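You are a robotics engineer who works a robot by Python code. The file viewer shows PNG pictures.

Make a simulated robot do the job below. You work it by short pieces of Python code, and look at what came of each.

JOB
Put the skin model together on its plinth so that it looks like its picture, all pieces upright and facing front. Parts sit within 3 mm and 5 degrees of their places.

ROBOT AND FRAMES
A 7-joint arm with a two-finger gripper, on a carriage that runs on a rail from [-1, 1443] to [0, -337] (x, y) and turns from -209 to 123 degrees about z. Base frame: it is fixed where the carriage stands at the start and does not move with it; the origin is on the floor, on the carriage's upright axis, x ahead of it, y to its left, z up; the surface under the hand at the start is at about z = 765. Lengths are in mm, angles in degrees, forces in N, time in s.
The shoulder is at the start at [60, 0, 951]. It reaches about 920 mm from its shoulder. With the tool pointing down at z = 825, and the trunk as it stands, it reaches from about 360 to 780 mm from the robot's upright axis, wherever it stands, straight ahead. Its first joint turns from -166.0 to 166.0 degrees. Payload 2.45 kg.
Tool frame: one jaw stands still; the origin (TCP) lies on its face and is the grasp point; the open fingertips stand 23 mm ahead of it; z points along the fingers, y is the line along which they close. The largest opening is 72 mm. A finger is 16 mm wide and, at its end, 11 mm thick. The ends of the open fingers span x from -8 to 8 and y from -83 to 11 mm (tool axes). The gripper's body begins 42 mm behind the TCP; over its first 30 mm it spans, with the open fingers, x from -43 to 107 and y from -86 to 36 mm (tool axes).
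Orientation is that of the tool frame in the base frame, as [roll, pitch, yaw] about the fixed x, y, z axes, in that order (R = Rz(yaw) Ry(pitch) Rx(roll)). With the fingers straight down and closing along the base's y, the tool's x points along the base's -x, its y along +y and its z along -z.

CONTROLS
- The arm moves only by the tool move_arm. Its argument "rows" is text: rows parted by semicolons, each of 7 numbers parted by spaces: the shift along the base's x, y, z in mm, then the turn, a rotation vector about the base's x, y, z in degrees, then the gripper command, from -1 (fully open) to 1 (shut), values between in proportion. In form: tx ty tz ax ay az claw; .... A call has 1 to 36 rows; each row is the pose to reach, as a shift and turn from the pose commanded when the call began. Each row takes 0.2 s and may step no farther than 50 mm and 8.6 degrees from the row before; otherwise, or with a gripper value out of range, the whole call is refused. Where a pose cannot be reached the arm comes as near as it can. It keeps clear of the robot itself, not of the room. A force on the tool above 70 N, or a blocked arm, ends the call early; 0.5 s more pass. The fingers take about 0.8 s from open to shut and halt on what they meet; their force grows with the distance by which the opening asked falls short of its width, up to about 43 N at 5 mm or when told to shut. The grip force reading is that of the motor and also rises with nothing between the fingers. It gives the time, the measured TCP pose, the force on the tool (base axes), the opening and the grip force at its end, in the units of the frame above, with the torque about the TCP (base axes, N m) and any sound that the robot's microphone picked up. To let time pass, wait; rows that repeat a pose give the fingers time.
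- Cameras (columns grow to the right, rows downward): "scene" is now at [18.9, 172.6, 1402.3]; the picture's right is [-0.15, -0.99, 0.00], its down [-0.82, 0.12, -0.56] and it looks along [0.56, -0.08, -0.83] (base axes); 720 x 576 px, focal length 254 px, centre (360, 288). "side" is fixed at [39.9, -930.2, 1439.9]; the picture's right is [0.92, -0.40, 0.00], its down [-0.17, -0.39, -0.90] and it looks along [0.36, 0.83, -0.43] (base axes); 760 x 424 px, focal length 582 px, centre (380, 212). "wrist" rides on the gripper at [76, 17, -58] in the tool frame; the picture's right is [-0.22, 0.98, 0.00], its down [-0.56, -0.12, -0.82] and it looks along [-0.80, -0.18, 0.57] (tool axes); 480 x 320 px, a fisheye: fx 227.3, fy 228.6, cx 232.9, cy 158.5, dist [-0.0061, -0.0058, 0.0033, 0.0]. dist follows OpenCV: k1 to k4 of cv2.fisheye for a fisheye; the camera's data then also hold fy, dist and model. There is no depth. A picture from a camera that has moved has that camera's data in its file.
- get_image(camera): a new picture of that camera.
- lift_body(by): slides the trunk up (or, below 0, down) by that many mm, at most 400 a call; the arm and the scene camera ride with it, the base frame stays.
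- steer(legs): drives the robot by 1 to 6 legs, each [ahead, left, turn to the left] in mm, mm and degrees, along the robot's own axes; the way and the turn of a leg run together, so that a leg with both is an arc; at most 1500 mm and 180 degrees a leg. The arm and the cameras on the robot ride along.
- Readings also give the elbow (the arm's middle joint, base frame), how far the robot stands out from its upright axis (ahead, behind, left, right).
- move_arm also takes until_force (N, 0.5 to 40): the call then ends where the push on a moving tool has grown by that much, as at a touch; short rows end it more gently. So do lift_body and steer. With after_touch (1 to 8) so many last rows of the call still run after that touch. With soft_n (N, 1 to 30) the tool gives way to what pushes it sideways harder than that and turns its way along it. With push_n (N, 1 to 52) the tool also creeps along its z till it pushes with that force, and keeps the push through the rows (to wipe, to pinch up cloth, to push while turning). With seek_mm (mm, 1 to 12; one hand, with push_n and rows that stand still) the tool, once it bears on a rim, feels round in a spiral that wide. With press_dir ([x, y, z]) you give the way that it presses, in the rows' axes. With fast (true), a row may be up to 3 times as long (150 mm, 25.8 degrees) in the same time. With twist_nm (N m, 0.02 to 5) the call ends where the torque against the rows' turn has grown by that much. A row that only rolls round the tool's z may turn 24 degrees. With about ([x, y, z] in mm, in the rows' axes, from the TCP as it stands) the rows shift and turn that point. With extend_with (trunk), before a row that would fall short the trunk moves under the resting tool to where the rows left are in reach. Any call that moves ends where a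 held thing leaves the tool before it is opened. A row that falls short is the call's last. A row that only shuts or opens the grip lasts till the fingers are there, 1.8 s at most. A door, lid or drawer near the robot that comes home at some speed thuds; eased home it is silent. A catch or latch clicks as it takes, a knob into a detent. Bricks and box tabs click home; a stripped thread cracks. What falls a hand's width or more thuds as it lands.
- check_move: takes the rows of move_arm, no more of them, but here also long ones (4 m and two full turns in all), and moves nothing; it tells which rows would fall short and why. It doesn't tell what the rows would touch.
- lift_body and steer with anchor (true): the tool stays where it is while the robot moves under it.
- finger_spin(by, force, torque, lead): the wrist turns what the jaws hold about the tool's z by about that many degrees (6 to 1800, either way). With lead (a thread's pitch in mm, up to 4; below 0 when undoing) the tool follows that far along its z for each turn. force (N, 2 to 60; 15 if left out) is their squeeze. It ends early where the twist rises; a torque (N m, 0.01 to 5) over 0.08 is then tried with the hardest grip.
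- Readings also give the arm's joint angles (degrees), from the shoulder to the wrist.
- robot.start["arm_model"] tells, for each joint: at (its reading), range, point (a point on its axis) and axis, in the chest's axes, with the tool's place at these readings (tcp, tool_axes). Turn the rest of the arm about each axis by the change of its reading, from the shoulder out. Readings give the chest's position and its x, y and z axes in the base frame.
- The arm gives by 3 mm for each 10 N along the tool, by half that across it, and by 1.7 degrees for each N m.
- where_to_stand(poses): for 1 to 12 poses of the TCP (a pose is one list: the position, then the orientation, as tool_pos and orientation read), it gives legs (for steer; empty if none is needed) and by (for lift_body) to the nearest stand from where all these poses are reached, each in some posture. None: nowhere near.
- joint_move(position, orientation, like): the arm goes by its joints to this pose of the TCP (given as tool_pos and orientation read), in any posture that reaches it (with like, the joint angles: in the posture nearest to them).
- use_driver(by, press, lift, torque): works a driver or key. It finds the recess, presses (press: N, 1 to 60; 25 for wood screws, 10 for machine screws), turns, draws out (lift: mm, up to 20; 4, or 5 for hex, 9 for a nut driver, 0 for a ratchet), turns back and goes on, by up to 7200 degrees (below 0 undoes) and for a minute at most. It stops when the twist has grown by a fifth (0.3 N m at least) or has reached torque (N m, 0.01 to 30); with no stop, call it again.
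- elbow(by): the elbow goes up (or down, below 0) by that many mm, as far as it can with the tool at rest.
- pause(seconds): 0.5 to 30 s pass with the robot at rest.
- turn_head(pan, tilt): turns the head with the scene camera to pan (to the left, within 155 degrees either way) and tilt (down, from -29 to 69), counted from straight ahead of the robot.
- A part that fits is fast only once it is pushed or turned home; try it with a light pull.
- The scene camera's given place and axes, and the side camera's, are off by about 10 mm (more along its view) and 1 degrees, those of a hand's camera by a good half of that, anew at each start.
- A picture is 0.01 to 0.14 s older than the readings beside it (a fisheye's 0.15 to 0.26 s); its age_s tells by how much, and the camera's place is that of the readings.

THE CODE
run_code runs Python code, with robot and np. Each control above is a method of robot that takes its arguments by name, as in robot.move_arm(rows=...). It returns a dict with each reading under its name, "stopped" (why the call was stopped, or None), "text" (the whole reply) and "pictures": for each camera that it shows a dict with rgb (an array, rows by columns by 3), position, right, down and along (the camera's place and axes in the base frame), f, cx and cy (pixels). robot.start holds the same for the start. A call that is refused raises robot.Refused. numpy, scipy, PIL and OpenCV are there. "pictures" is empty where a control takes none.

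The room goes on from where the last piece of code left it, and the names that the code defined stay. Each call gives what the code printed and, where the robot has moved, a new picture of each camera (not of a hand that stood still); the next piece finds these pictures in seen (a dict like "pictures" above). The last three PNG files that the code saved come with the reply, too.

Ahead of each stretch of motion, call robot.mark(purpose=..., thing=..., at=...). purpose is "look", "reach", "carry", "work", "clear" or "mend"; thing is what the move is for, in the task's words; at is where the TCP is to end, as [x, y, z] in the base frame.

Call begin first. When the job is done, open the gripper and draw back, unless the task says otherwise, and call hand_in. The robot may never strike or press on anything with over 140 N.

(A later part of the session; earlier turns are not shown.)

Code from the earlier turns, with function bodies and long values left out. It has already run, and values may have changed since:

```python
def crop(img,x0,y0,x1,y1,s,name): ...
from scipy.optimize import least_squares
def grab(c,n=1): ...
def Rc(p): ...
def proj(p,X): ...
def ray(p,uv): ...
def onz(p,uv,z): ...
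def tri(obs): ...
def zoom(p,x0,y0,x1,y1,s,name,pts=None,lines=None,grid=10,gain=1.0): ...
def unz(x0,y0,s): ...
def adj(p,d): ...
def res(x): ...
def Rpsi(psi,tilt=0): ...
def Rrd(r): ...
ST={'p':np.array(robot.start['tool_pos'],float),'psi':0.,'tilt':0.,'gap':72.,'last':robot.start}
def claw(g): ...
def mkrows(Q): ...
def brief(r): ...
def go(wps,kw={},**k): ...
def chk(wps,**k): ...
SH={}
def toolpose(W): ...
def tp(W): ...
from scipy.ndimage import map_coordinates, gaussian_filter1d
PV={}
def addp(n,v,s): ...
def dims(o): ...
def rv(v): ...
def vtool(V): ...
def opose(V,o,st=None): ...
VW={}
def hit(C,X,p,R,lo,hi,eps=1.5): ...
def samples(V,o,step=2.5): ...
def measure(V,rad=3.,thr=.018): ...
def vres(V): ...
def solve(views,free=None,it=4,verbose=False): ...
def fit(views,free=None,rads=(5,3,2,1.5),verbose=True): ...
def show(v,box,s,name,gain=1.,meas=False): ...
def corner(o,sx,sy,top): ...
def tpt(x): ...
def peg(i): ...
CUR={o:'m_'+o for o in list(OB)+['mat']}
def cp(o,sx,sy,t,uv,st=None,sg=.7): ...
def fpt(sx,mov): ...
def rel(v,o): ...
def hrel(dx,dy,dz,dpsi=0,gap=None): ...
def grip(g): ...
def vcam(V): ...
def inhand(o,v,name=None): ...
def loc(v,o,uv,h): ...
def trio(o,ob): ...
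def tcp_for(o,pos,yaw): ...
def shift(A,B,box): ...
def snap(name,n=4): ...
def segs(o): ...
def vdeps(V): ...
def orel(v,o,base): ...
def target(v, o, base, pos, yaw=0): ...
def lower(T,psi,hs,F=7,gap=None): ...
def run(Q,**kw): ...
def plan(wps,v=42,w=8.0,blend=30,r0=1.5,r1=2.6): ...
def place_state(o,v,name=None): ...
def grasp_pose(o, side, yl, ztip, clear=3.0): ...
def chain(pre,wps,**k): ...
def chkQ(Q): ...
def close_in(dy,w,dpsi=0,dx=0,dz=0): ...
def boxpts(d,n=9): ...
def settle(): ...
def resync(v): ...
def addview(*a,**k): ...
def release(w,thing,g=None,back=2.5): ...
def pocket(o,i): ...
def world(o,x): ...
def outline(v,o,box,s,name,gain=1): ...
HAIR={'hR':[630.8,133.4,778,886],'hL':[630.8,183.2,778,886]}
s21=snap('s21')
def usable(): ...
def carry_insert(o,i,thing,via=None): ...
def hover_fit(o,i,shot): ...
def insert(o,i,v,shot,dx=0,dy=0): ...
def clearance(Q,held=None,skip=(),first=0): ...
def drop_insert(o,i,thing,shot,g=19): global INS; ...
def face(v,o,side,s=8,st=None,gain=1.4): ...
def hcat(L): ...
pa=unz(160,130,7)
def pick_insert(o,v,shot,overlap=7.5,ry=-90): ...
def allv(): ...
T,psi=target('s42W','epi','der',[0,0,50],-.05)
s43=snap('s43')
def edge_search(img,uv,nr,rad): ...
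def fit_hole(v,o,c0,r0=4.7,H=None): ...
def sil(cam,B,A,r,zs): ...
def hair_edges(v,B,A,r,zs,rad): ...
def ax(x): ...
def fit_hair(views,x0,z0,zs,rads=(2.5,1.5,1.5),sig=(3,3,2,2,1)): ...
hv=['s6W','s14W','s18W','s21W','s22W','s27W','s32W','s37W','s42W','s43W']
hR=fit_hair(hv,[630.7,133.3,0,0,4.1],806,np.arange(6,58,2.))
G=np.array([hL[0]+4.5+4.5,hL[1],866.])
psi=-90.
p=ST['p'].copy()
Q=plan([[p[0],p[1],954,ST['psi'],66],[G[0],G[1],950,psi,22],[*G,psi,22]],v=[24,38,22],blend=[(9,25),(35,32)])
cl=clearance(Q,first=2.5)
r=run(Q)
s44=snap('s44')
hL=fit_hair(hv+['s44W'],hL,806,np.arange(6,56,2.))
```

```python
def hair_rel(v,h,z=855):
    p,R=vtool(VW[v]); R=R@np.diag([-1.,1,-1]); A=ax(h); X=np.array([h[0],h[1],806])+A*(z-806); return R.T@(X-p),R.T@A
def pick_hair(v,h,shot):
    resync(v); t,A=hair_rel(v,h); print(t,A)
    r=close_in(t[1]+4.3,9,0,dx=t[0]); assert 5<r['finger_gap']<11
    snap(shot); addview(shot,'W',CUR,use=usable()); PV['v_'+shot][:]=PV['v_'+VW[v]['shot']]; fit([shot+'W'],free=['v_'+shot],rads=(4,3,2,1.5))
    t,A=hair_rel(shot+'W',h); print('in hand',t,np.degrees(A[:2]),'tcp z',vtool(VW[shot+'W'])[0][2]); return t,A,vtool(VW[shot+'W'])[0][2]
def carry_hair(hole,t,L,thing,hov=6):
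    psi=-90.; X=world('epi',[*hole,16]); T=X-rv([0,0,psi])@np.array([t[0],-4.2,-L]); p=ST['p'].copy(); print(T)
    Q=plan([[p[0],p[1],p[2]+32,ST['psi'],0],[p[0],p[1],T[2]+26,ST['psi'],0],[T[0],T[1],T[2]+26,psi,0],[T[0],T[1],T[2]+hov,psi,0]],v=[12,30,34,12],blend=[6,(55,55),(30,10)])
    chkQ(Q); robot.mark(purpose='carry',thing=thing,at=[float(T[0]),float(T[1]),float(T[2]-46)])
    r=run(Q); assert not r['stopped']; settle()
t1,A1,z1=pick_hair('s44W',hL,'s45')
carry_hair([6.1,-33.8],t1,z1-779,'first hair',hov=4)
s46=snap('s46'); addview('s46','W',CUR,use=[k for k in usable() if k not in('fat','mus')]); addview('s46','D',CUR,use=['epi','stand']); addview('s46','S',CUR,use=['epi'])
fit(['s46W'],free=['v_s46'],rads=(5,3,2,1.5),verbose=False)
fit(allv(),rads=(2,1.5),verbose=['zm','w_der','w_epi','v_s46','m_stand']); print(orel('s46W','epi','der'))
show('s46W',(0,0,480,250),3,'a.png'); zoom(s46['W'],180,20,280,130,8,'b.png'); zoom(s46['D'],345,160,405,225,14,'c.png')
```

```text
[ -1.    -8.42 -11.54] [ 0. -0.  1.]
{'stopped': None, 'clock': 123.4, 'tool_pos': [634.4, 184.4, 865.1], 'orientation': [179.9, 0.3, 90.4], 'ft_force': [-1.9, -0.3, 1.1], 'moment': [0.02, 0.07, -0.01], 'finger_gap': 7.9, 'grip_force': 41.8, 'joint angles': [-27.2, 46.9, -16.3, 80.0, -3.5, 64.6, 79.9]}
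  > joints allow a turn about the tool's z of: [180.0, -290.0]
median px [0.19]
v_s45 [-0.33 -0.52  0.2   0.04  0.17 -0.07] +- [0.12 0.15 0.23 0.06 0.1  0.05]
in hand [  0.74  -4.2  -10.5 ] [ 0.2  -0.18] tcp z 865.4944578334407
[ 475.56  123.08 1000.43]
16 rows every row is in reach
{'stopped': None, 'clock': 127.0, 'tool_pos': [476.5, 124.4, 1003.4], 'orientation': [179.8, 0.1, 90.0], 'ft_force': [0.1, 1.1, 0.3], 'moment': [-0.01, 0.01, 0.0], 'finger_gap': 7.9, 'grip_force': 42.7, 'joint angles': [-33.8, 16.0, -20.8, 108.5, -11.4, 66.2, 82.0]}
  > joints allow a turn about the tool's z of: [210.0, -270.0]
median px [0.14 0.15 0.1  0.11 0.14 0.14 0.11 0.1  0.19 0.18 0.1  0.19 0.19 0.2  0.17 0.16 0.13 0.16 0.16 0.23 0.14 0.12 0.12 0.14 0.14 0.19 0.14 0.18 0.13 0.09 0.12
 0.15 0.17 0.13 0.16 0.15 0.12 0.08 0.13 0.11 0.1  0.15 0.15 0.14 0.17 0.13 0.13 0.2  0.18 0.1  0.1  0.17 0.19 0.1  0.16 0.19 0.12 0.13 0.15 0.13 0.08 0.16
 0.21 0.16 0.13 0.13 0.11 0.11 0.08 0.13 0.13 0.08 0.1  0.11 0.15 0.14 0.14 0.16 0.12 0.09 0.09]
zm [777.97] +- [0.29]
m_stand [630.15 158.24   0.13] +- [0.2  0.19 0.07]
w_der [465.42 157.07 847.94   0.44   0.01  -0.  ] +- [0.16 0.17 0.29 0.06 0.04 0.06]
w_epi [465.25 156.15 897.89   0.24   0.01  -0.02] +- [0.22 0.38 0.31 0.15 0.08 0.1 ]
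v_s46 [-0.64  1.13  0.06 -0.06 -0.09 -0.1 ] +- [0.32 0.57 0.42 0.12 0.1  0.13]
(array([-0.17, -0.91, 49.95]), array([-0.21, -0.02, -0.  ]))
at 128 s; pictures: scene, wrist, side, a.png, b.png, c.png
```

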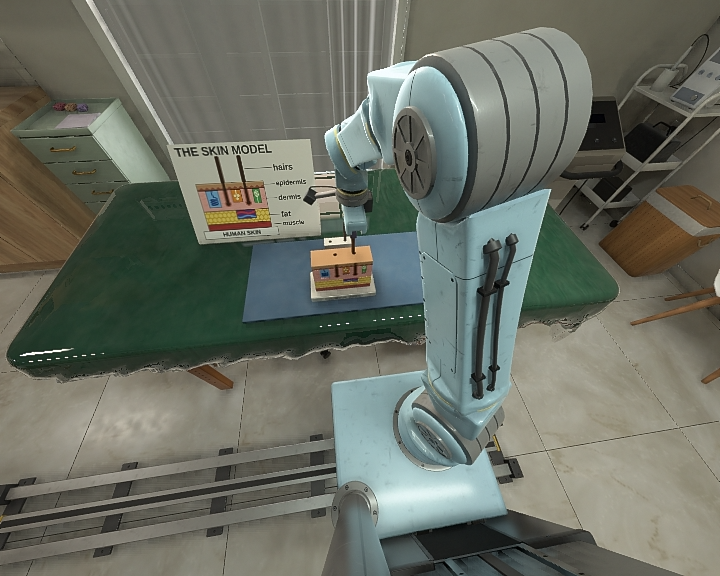

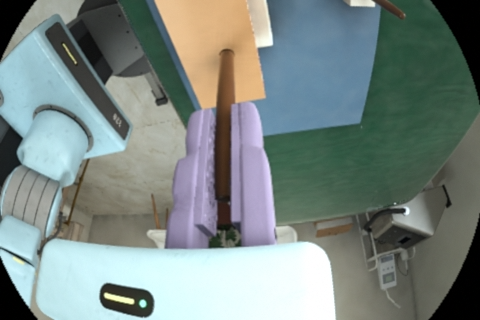

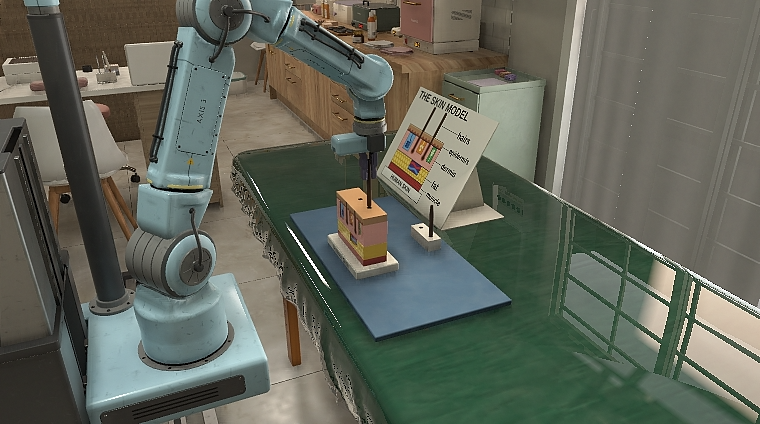

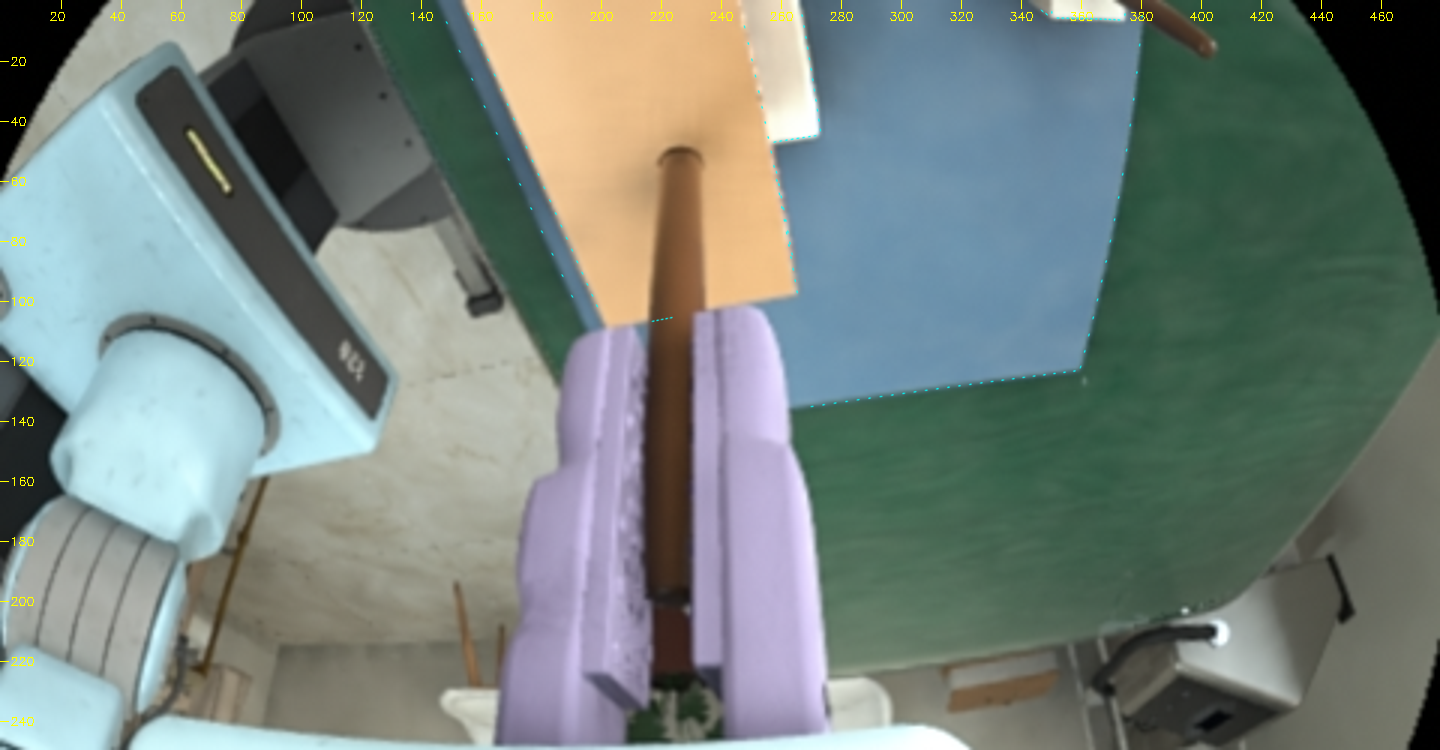

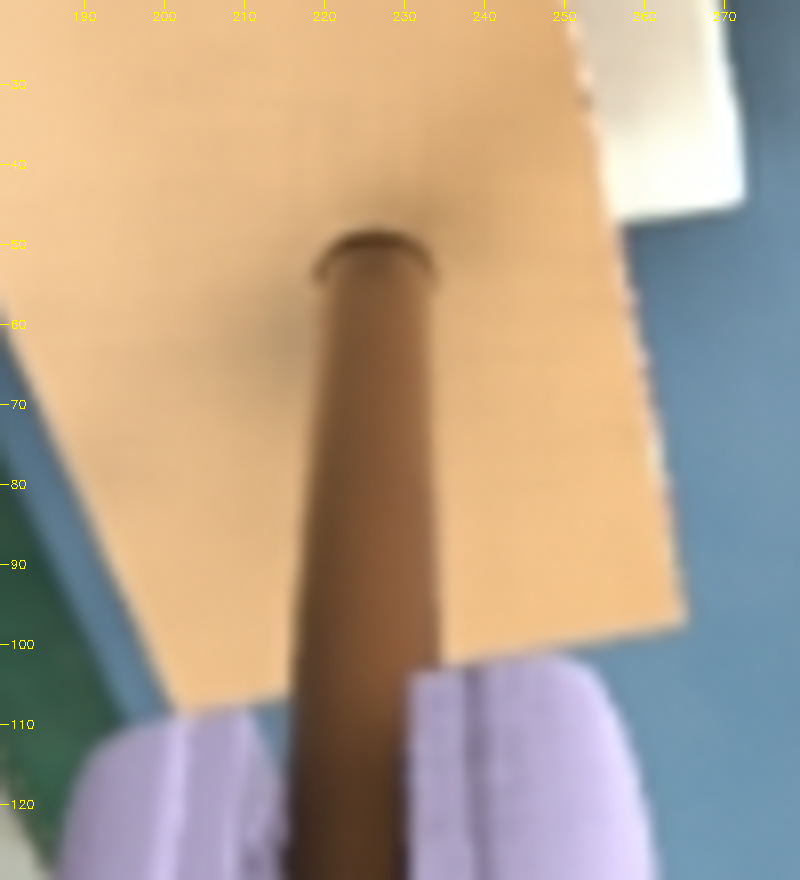

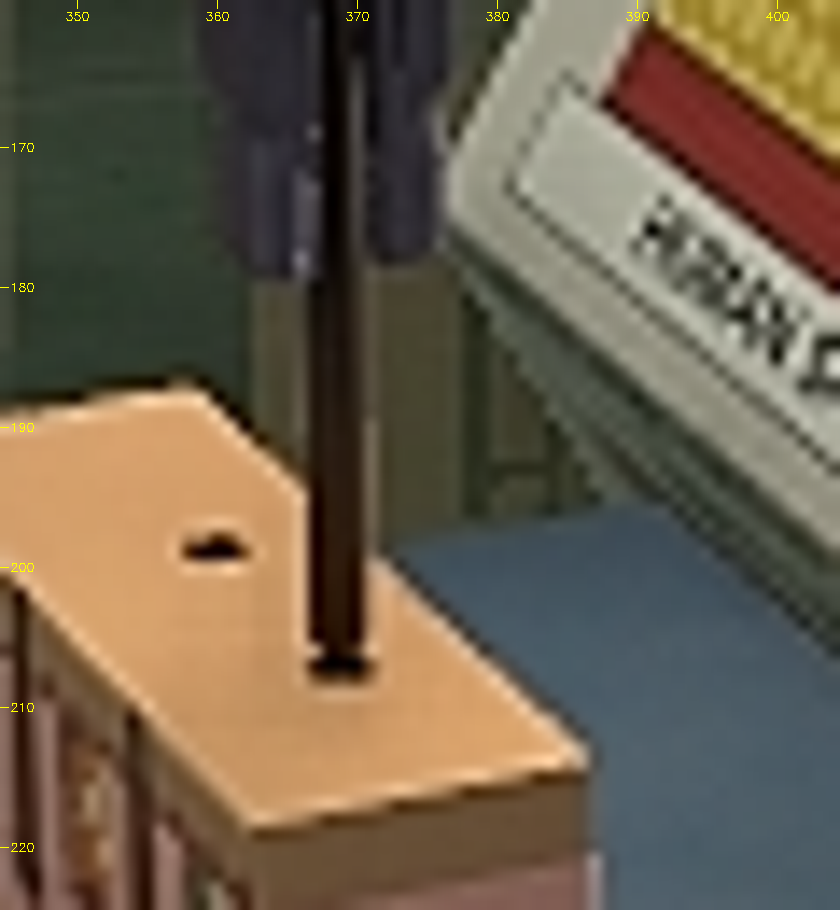

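```python
def blob(img,uv,rx,ry):
    g=((img/255.)**1.5).sum(2); x0,y0=int(round(uv[0])),int(round(uv[1])); W_=g[y0-ry:y0+ry+1,x0-rx:x0+rx+1]; w=np.clip(np.median(W_)*.93-W_,0,None)
    yy,xx=np.mgrid[y0-ry:y0+ry+1,x0-rx:x0+rx+1]; return np.array([(w*xx).sum(),(w*yy).sum()])/w.sum()
def hair_hover(shot,hole,t):
    p,R=vtool(VW[shot+'W']); R=R@np.diag([-1.,1,-1]); H=world('epi',[*hole,16]); B=p+R@np.array([t[0],-4.2,H[2]-p[2]]); A=R[:,2]
    print('hole',H,'by grip',B-H,np.degrees(A[:2]),'tcp',p,ST['p'])
    x0=np.array([B[0],B[1],*np.degrees(A[:2]),4.5])
    xw=fit_hair([shot+'W'],x0,H[2],np.arange(12,66,2.),sig=(2,.05,1,.02,.5)); print('wrist only',xw[:2]-H[:2])
    x=fit_hair([shot+c for c in'WSD'],x0,H[2],np.arange(12,60,2.),sig=(2,2,1,1,.5)); print('all',x[:2]-H[:2])
    for c in'SD':
        o2=world('epi',[6.1,-17.7-hole[1],16]); uv=proj(vcam(VW[shot+c]),o2)[0]; print(c,'other hole bias',blob(SH[shot][c]['rgb'],uv,4,3)-uv)
        uv=proj(vcam(VW['s44'+c]),H)[0]; print(c,'hole bias',blob(SH['s44'][c]['rgb'],uv,4,3)-uv)
    print('rim in wrist view',[loc(shot+'W','epi',q,16) for q in RIM])
    return x,H
z8=unz(180,20,8); RIM=[z8(313,280),z8(376,230),z8(438,280)]
x,H=hair_hover('s46',[6.1,-33.8],t1)
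def ov(v,x,H,box,s,name):
    cam=vcam(VW[v]); an=np.linspace(0,2*np.pi,40); L=[proj(cam,X) for X in sil(cam,np.array([x[0],x[1],H[2]]),ax(x),4.5,np.linspace(6,66,8))]+[proj(cam,H+5.4*np.c_[np.cos(an),np.sin(an),0*an])]
    zoom(VW[v]['p'],*box,s,name,lines=L)
ov('s46W',x,H,(195,35,260,115),11,'a.png'); ov('s46S',x,H,(328,225,372,265),20,'b.png'); ov('s46D',x,H,(350,170,390,215),20,'c.png')
```

```text
hole [471.49 122.37 913.89] by grip [ 0.58  1.93 -0.02] [-0.3   0.15] tcp [ 475.79  125.27 1003.47] [ 475.56  123.08 1004.43]
[472.09 124.3   -0.44   0.15   4.67] +- [0.18 0.05 0.28 0.02 0.06] 0.22834766570045475
wrist only [0.6  1.93]
[471.97 123.89  -0.28   0.76   4.61] +- [0.2  0.47 0.36 0.83 0.05] 0.1600100584142709
all [0.49 1.52]
S other hole bias [-0.08 -0.04]
S hole bias [-0.03  0.08]
D other hole bias [-0.09  0.06]
D hole bias [0.07 0.15]
rim in wrist view [array([  0.79, -31.63,  16.  ]), array([  7.42, -28.04,  16.  ]), array([ 11.49, -34.29,  16.  ])]
at 128 s; pictures: a.png, b.png, c.png
```

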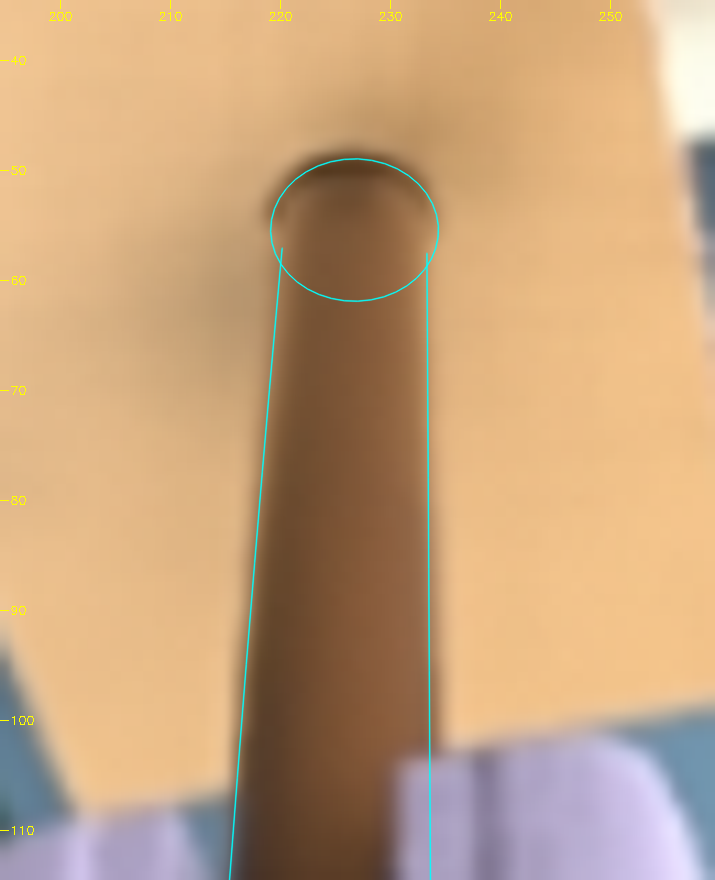

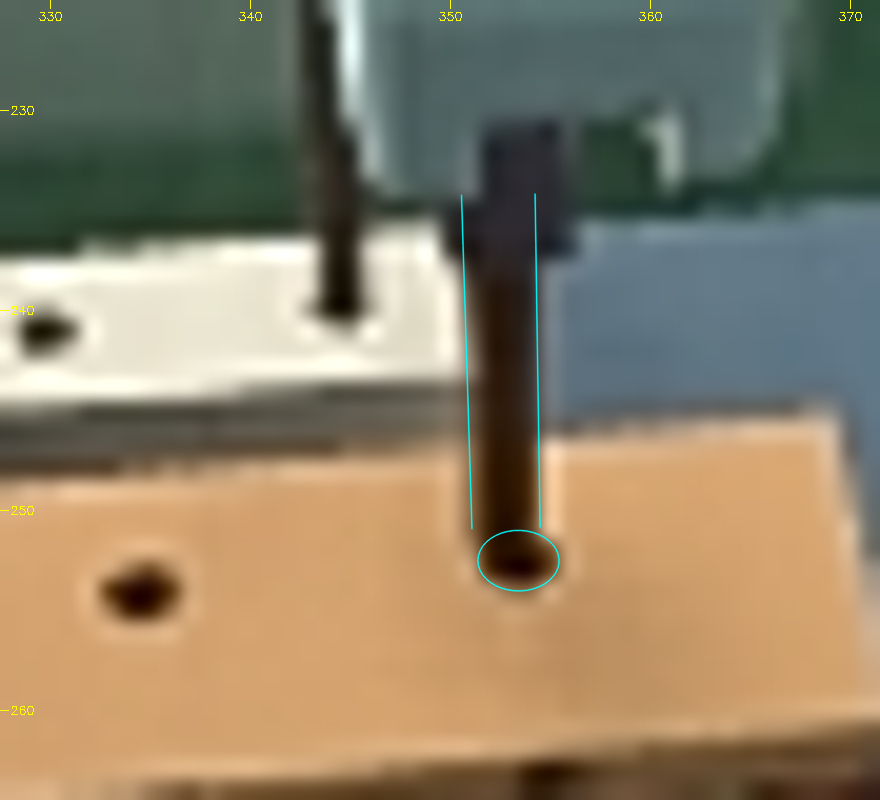

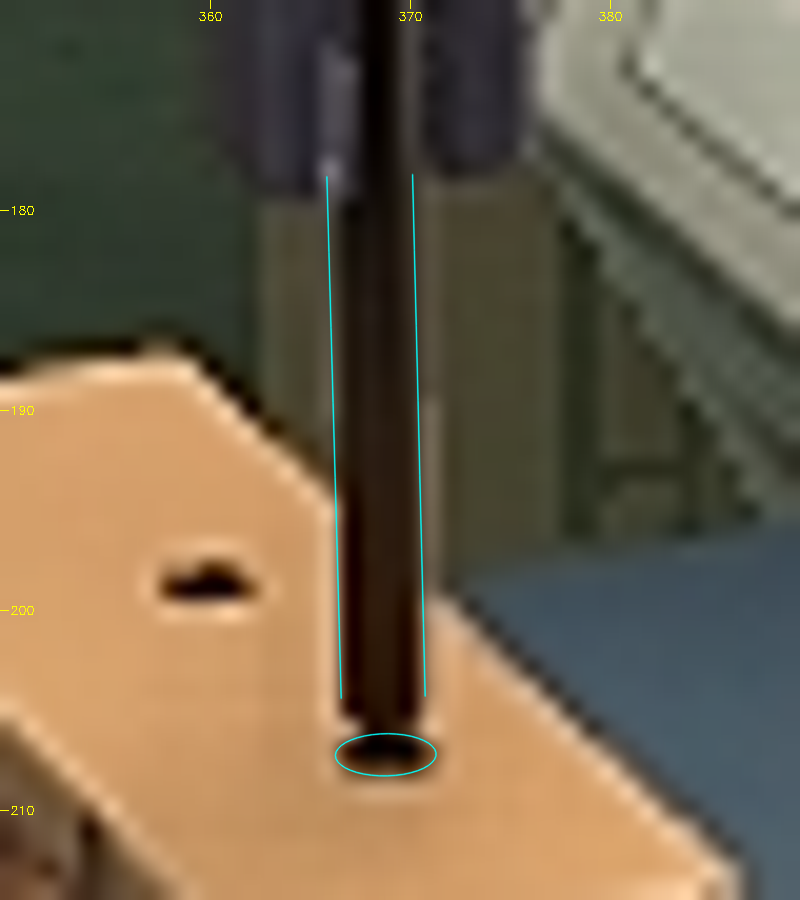

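```python
T=ST['p']+[-.5,-1.0,0]; h0=ST['p'][2]-940; T[2]=940
r=lower(T,ST['psi'],[h0-1,h0-2.5,h0-4.5,h0-7,h0-10]+list(np.arange(h0-14,0,-4.))+[0],F=4)
s47=snap('s47'); zoom(s47['D'],335,150,405,235,11,'c.png'); print(ST['p'])
```

```text
{'stopped': "stopped in row 17: the force on the tool changed by as much as was asked; the commanded pose now lies on the row's line, as far along as the tool got", 'clock': 131.5, 'tool_pos': [475.9, 124.0, 951.9], 'orientation': [179.8, 0.1, 90.0], 'ft_force': [0.5, -0.1, -0.4], 'moment': [0.04, 0.01, -0.01], 'finger_gap': 7.9, 'grip_force': 42.9, 'joint angles': [-32.7, 19.9, -20.1, 113.3, -6.1, 56.2, 82.8]}
  > joints allow a turn about the tool's z of: [210.0, -300.0]
  > stopped in row 17: the force on the tool changed by as much as was asked; the commanded pose now lies on the row's line, as far along as the tool got
[475.06 122.08 953.03]
at 131 s; pictures: scene, wrist, side, c.png
```

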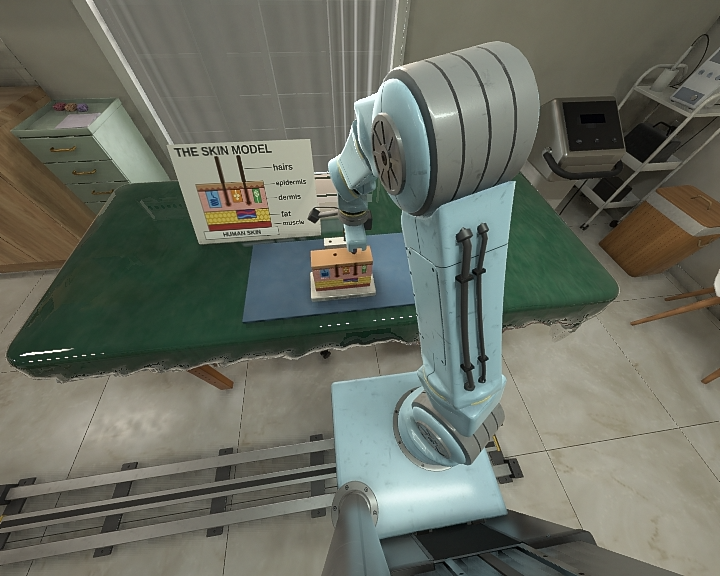

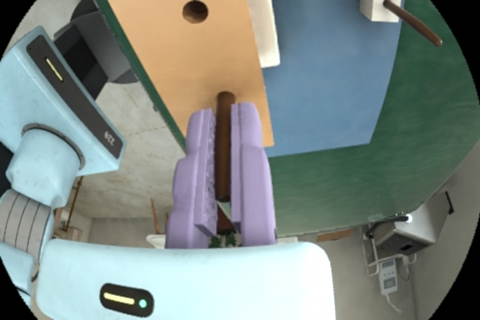

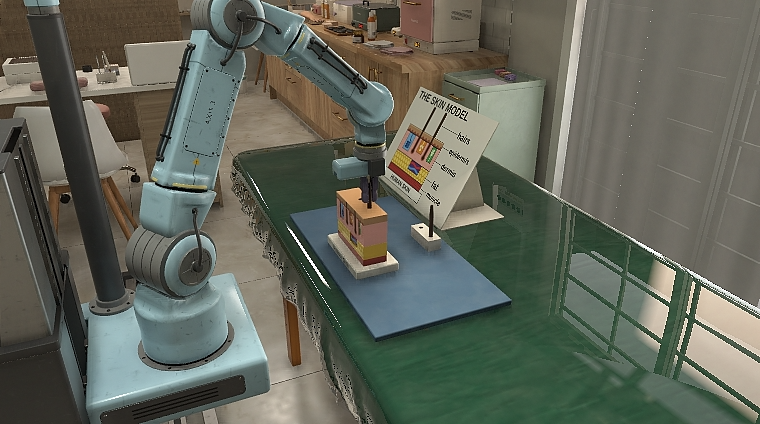

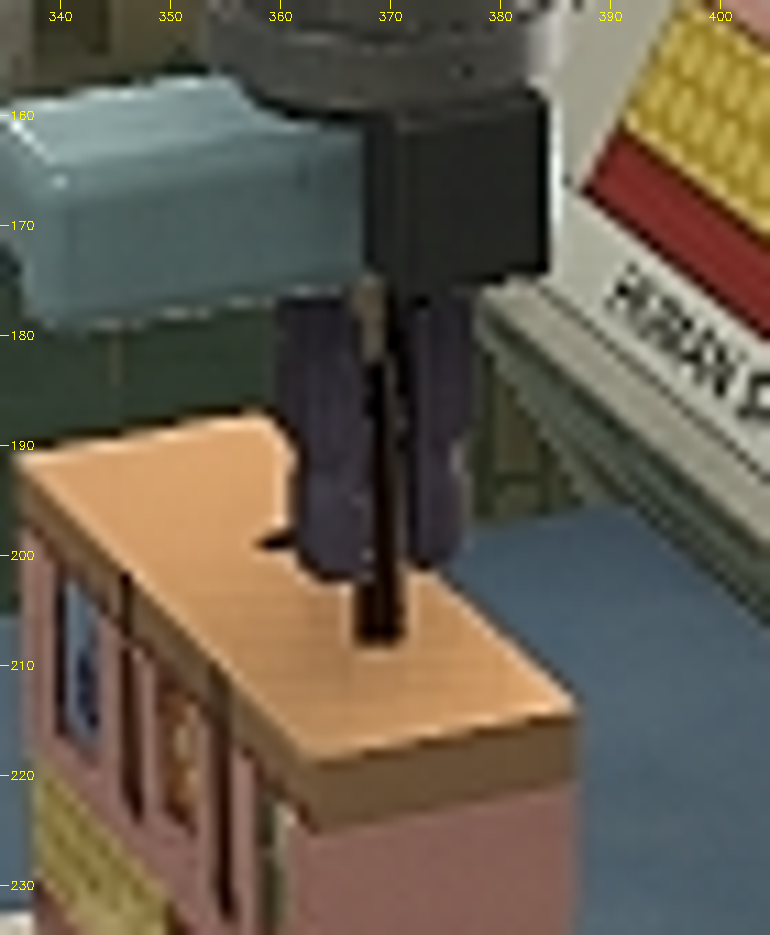

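```python
addview('s47','W',CUR,use=[k for k in usable() if k not in('fat','mus')]); fit(['s47W'],free=['v_s47'],rads=(4,3,2,1.5)); resync('s47W')
print('left hole',fit_hole('s47W','epi',[6,16]))
release(9,'first hair',g=21,back=3.5)
HAIR={'hR':HAIR['hR'],'h1':[H[0],H[1],900,972]}
hR=fit_hair(hv,hR,806,np.arange(6,56,2.))
G=np.array([hR[0]+4.5+4.5,hR[1],866.]); psi=-90.
p=ST['p'].copy()
Q=plan([[p[0]+1,p[1],1016,ST['psi'],21],[G[0],G[1],985,psi,21],[*G,psi,21]],v=[24,38,24],blend=[(14,30),(45,50)])
cl=clearance(Q); chkQ(Q); assert cl['h1'][0]>2
robot.mark(purpose='reach',thing='second hair',at=[float(v) for v in G])
r=run(Q); assert not r['stopped']; settle()
s48=snap('s48'); addview('s48','W',CUR,use=usable()); addview('s48','D',CUR,use=['epi','der','fat'])
fit(['s48W'],free=['v_s48'],rads=(5,3,2,1.5))
hR=fit_hair(hv+['s48W'],hR,806,np.arange(6,56,2.)); print(hair_rel('s48W',hR))
show('s48W',(0,0,480,250),3,'a.png')
```

```text
median px [0.12]
v_s47 [-0.77  0.37  0.22 -0.12 -0.12 -0.18] +- [0.11 0.41 0.19 0.1  0.06 0.09]
left hole [ 5.99 16.76  5.39]
{'stopped': None, 'clock': 132.9, 'tool_pos': [480.0, 120.9, 952.5], 'orientation': [179.8, 0.1, 90.0], 'ft_force': [0.3, 0.2, 0.3], 'moment': [-0.03, 0.0, -0.03], 'finger_gap': 21.0, 'grip_force': 0.0, 'joint angles': [-32.4, 20.2, -20.1, 112.5, -6.2, 56.8, 82.4]}
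  > joints allow a turn about the tool's z of: [210.0, -300.0]
[630.12 133.17  -0.12  -0.14   4.67] +- [0.07 0.07 0.13 0.12 0.02] 0.31450630116193634
{'der': (32.9, 'fix', 0.0), 'epi': (16.8, 'fix', 0.0), 'h1': (3.0, 'fix', 0.25), 'ora': (33.8, 'mov', 0.0), 'gre': (34.7, 'mov', 0.0), 'hR': (3.8, 'fix', 10.75), 'stand': (37.6, 'mov', 14.0)}
14 rows every row is in reach
{'stopped': None, 'clock': 136.4, 'tool_pos': [639.2, 131.8, 865.3], 'orientation': [179.7, 0.1, 90.0], 'ft_force': [-0.9, -0.7, -0.4], 'moment': [-0.02, -0.03, 0.01], 'finger_gap': 21.0, 'grip_force': 0.1, 'joint angles': [-23.1, 45.8, -17.3, 82.6, -1.9, 63.0, 74.7]}
  > joints allow a turn about the tool's z of: [180.0, -280.0]
median px [0.14]
v_s48 [ 0.27  0.52  0.27  0.14  0.11 -0.13] +- [0.1  0.33 0.21 0.08 0.08 0.09]
[630.11 133.17  -0.04  -0.08   4.7 ] +- [0.06 0.06 0.11 0.12 0.02] 0.31448896433121126
(array([ -1.07,  -9.48, -11.15]), array([0., 0., 1.]))
at 137 s; pictures: scene, wrist, side, a.png
```

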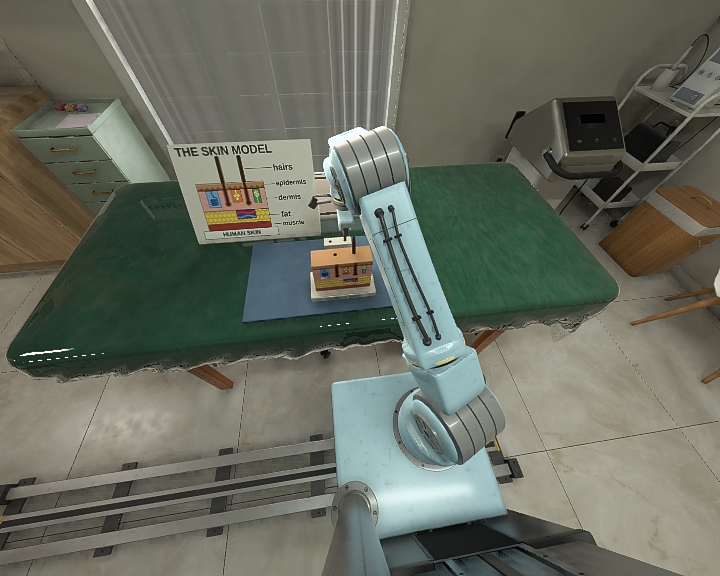

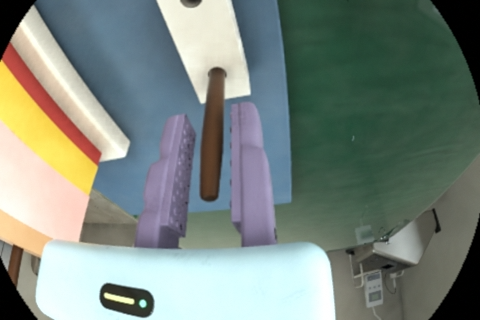

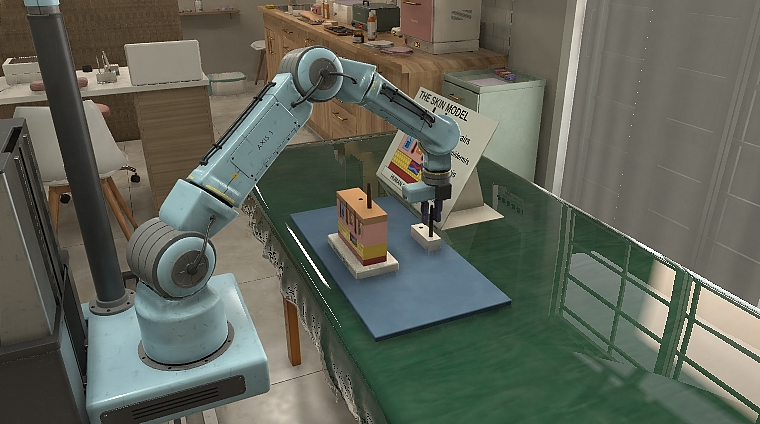

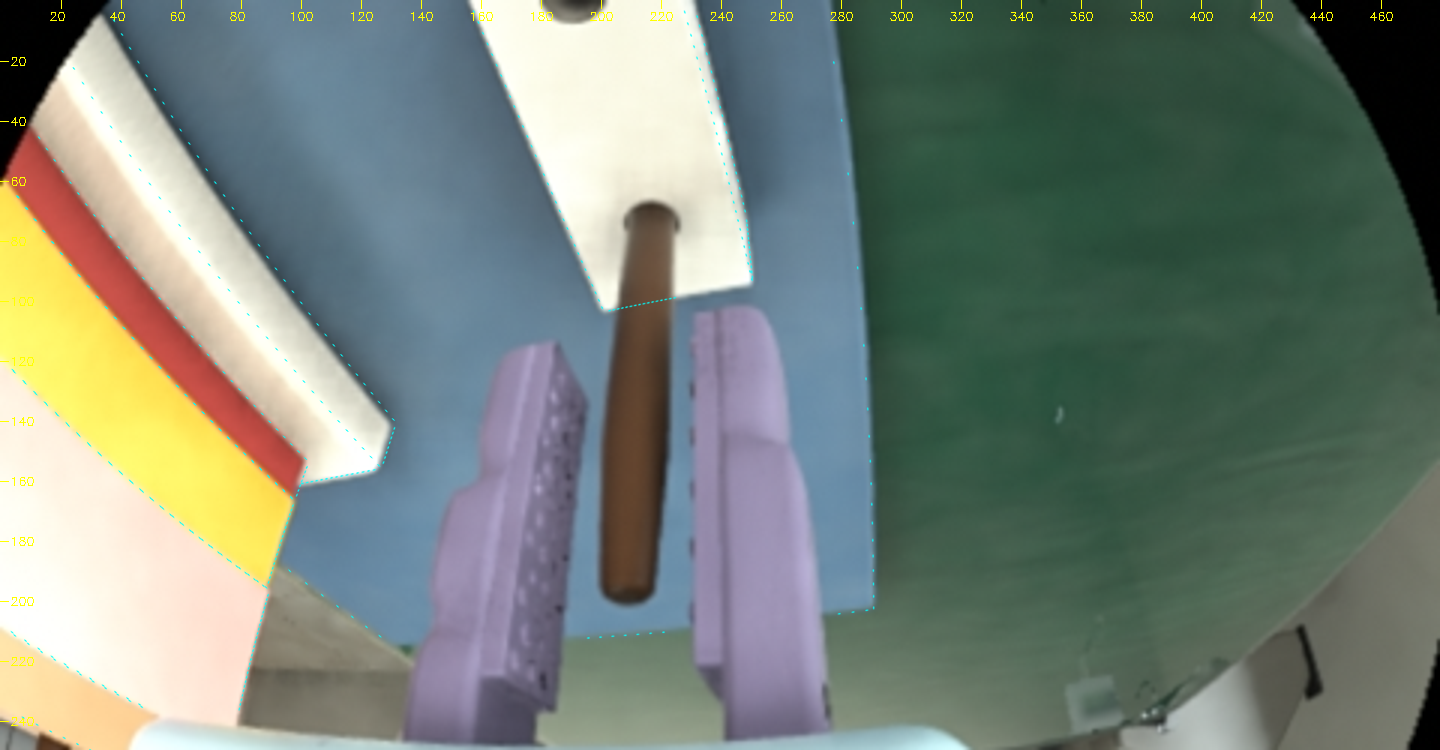

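```python
t2,A2,z2=pick_hair('s48W',hR,'s49')
carry_hair([6.1,16.0],t2,z2-779,'second hair',hov=4)
s50=snap('s50'); addview('s50','W',CUR,use=[k for k in usable() if k not in('fat','mus')]); addview('s50','D',CUR,use=['epi','stand']); addview('s50','S',CUR,use=['epi'])
fit(['s50W'],free=['v_s50'],rads=(5,3,2,1.5),verbose=False)
fit(allv(),rads=(2,1.5),verbose=['zm','w_der','w_epi','v_s50','m_stand'])
RIM=[]; H1=H.copy()
x,H=hair_hover('s50',[6.1,16.2],t2)
ov('s50W',x,H,(195,35,260,115),11,'a.png'); ov('s50S',x,H,(318,225,362,265),20,'b.png'); ov('s50D',x,H,(345,165,385,210),20,'c.png')
```

```text
[ -1.07  -9.48 -11.15] [0. 0. 1.]
{'stopped': None, 'clock': 138.0, 'tool_pos': [634.0, 134.1, 865.5], 'orientation': [179.8, 0.1, 90.0], 'ft_force': [0.2, -0.1, -0.2], 'moment': [0.0, 0.03, -0.03], 'finger_gap': 7.8, 'grip_force': 39.4, 'joint angles': [-23.5, 45.1, -17.3, 84.0, -1.6, 62.1, 75.1]}
  > joints allow a turn about the tool's z of: [190.0, -280.0]
median px [0.16]
v_s49 [-0.44  0.39 -0.47 -0.01  0.42 -0.01] +- [0.11 0.37 0.25 0.08 0.1  0.09]
in hand [  0.89  -3.52 -10.3 ] [ 0.22 -0.27] tcp z 865.2848038631878
[ 475.48  173.06 1000.18]
15 rows every row is in reach
{'stopped': None, 'clock': 141.3, 'tool_pos': [474.4, 174.0, 1003.9], 'orientation': [179.8, 0.1, 90.0], 'ft_force': [0.1, -0.2, 0.6], 'moment': [0.0, -0.03, 0.01], 'finger_gap': 7.8, 'grip_force': 39.0, 'joint angles': [-39.1, 18.0, -20.4, 105.5, -11.4, 67.7, 87.2]}
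  > joints allow a turn about the tool's z of: [200.0, -300.0]
median px [0.14 0.15 0.1  0.12 0.15 0.14 0.12 0.11 0.21 0.17 0.11 0.18 0.18 0.2  0.17 0.17 0.13 0.16 0.17 0.23 0.14 0.12 0.13 0.14 0.12 0.2  0.14 0.18 0.13 0.1  0.12
 0.15 0.17 0.12 0.16 0.15 0.11 0.08 0.13 0.11 0.1  0.16 0.15 0.14 0.17 0.14 0.13 0.2  0.19 0.1  0.1  0.18 0.2  0.1  0.15 0.19 0.12 0.13 0.15 0.13 0.08 0.16
 0.2  0.16 0.13 0.13 0.11 0.11 0.08 0.14 0.13 0.08 0.09 0.11 0.14 0.15 0.12 0.15 0.14 0.11 0.09 0.1  0.12 0.14 0.14 0.08 0.09 0.09]
zm [777.95] +- [0.29]
m_stand [630.09 158.18   0.09] +- [0.19 0.19 0.07]
w_der [465.42 157.03 847.94   0.43   0.01  -0.01] +- [0.16 0.16 0.28 0.06 0.04 0.05]
w_epi [465.47 156.15 897.91   0.42  -0.01  -0.07] +- [0.19 0.29 0.29 0.1  0.07 0.09]
v_s50 [ 0.21  0.57  0.12 -0.06  0.01 -0.07] +- [0.3  0.57 0.36 0.11 0.08 0.11]
hole [471.43 172.39 913.92] by grip [-0.21  0.88 -0.02] [-0.29  0.2 ] tcp [ 474.96  174.46 1004.51] [ 475.48  173.06 1004.18]
[471.07 173.27  -0.49   0.2    4.7 ] +- [0.17 0.05 0.27 0.02 0.05] 0.18007179361899678
wrist only [-0.37  0.88]
[471.15 173.17  -0.51   0.9    4.6 ] +- [0.21 0.49 0.37 0.88 0.05] 0.19982200974069414
all [-0.28  0.78]
S other hole bias [-0.02 -1.41]
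S hole bias [ 0.03 -0.  ]
D other hole bias [-0.06 -1.34]
D hole bias [-0.04  0.06]
rim in wrist view []
at 142 s; pictures: scene, wrist, side, a.png, b.png, c.png
```

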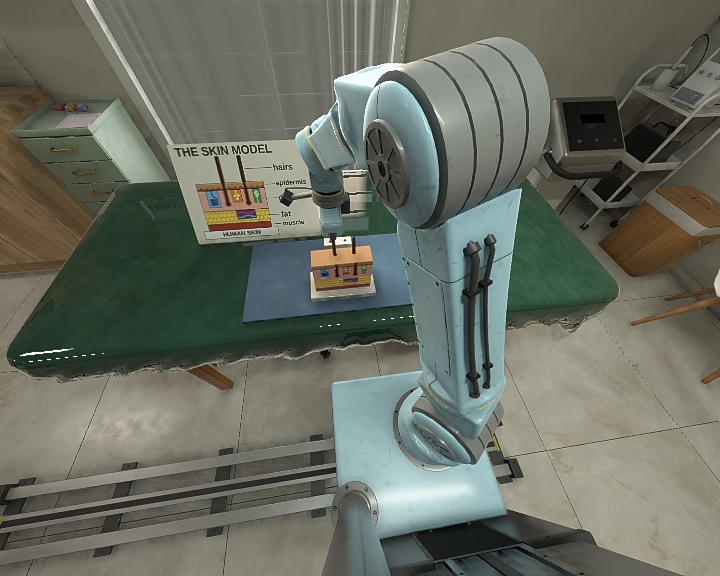

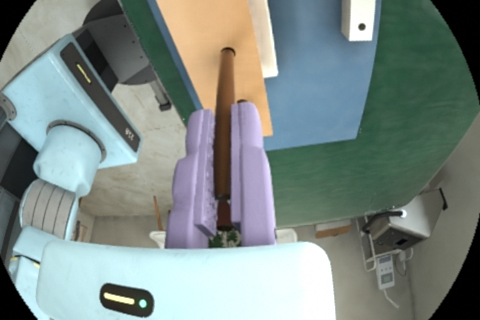

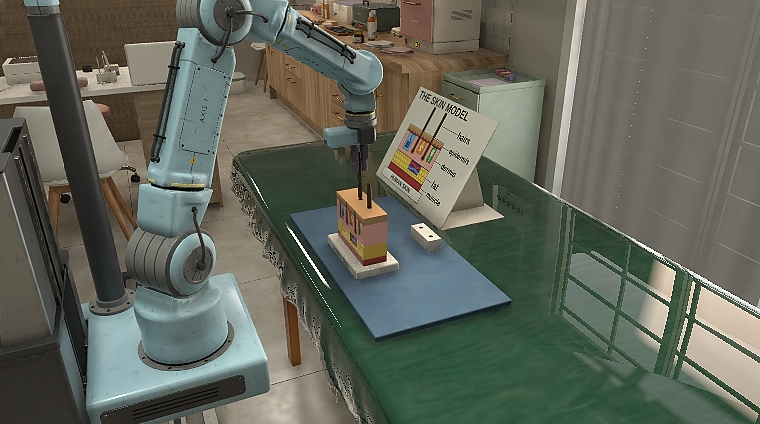

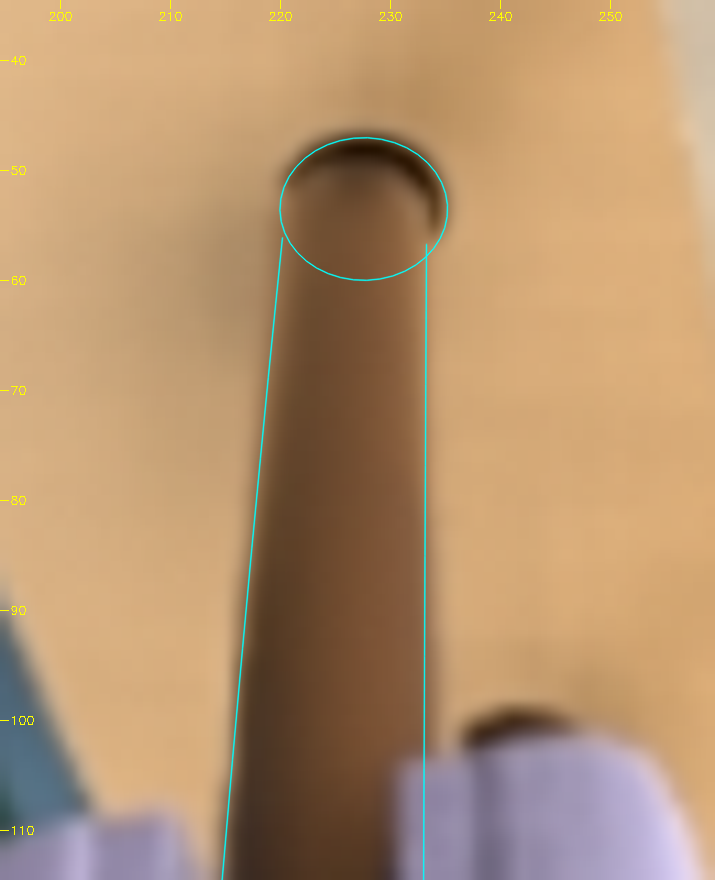

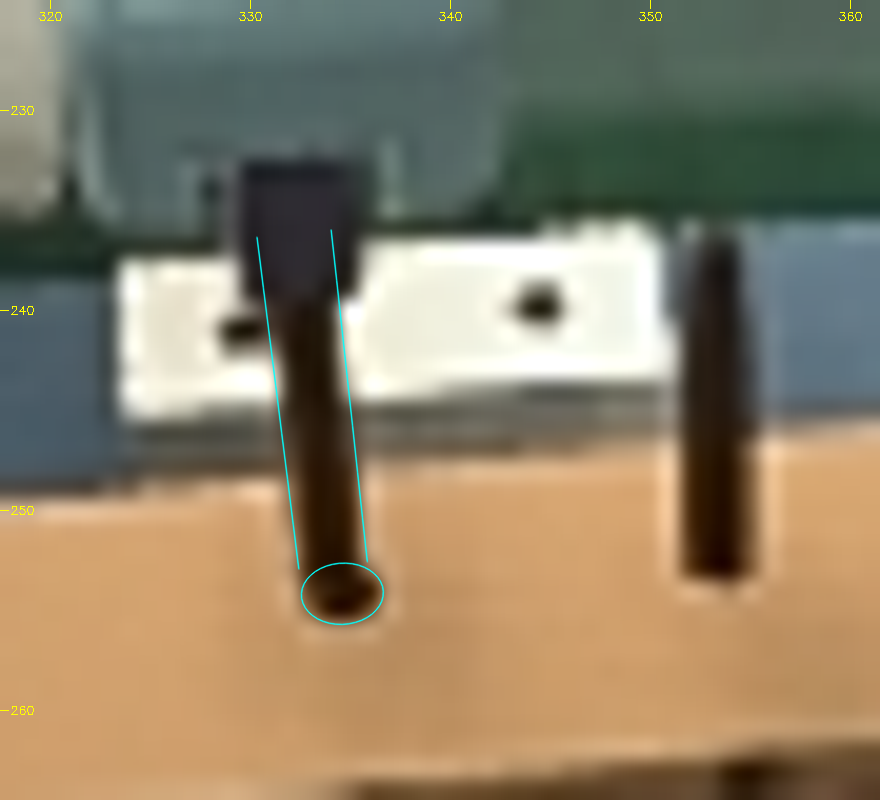

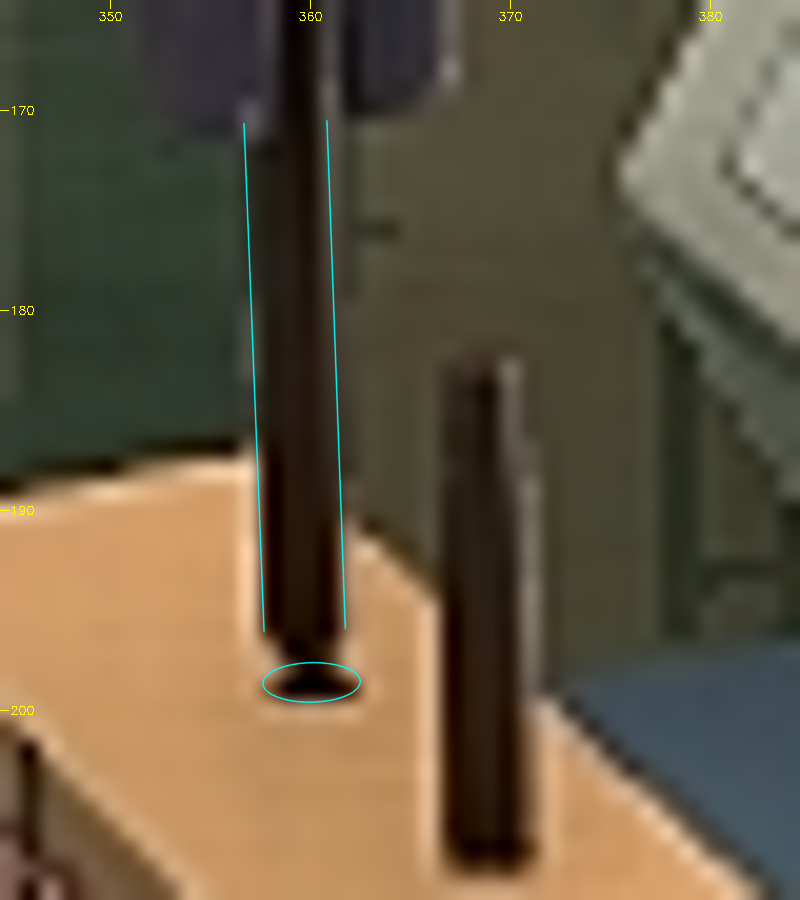

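```python
T=ST['p']+[.3,-.5,0]; h0=ST['p'][2]-946; T[2]=946
r=lower(T,ST['psi'],[h0-1.5,h0-4,h0-7,h0-10]+list(np.arange(h0-14,10,-4.))+[9,6.5,4.5,3,1.5,0],F=4)
s51=snap('s51'); addview('s51','W',CUR,use=[k for k in usable() if k not in('fat','mus')]); fit(['s51W'],free=['v_s51'],rads=(4,3,2,1.5))
print('rise over stand: first',vtool(VW['s47W'])[0][2]-z1,'second',vtool(VW['s51W'])[0][2]-z2)
zoom(s51['D'],335,150,405,235,11,'c.png')
```

```text
{'stopped': "stopped in row 17: the force on the tool changed by as much as was asked; the commanded pose now lies on the row's line, as far along as the tool got", 'clock': 145.7, 'tool_pos': [475.3, 173.0, 950.8], 'orientation': [179.7, 0.1, 90.0], 'ft_force': [0.0, -0.1, 0.7], 'moment': [0.0, 0.0, 0.01], 'finger_gap': 7.8, 'grip_force': 39.1, 'joint angles': [-38.0, 21.8, -19.6, 110.2, -6.2, 57.7, 88.3]}
  > joints allow a turn about the tool's z of: [200.0, -300.0]
  > stopped in row 17: the force on the tool changed by as much as was asked; the commanded pose now lies on the row's line, as far along as the tool got
median px [0.1]
v_s51 [ 0.08  0.14  1.04  0.01 -0.11  0.03] +- [0.09 0.36 0.18 0.09 0.05 0.07]
rise over stand: first 86.51060865618558 second 86.7532210658826
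at 146 s; pictures: scene, wrist, side, c.png
```

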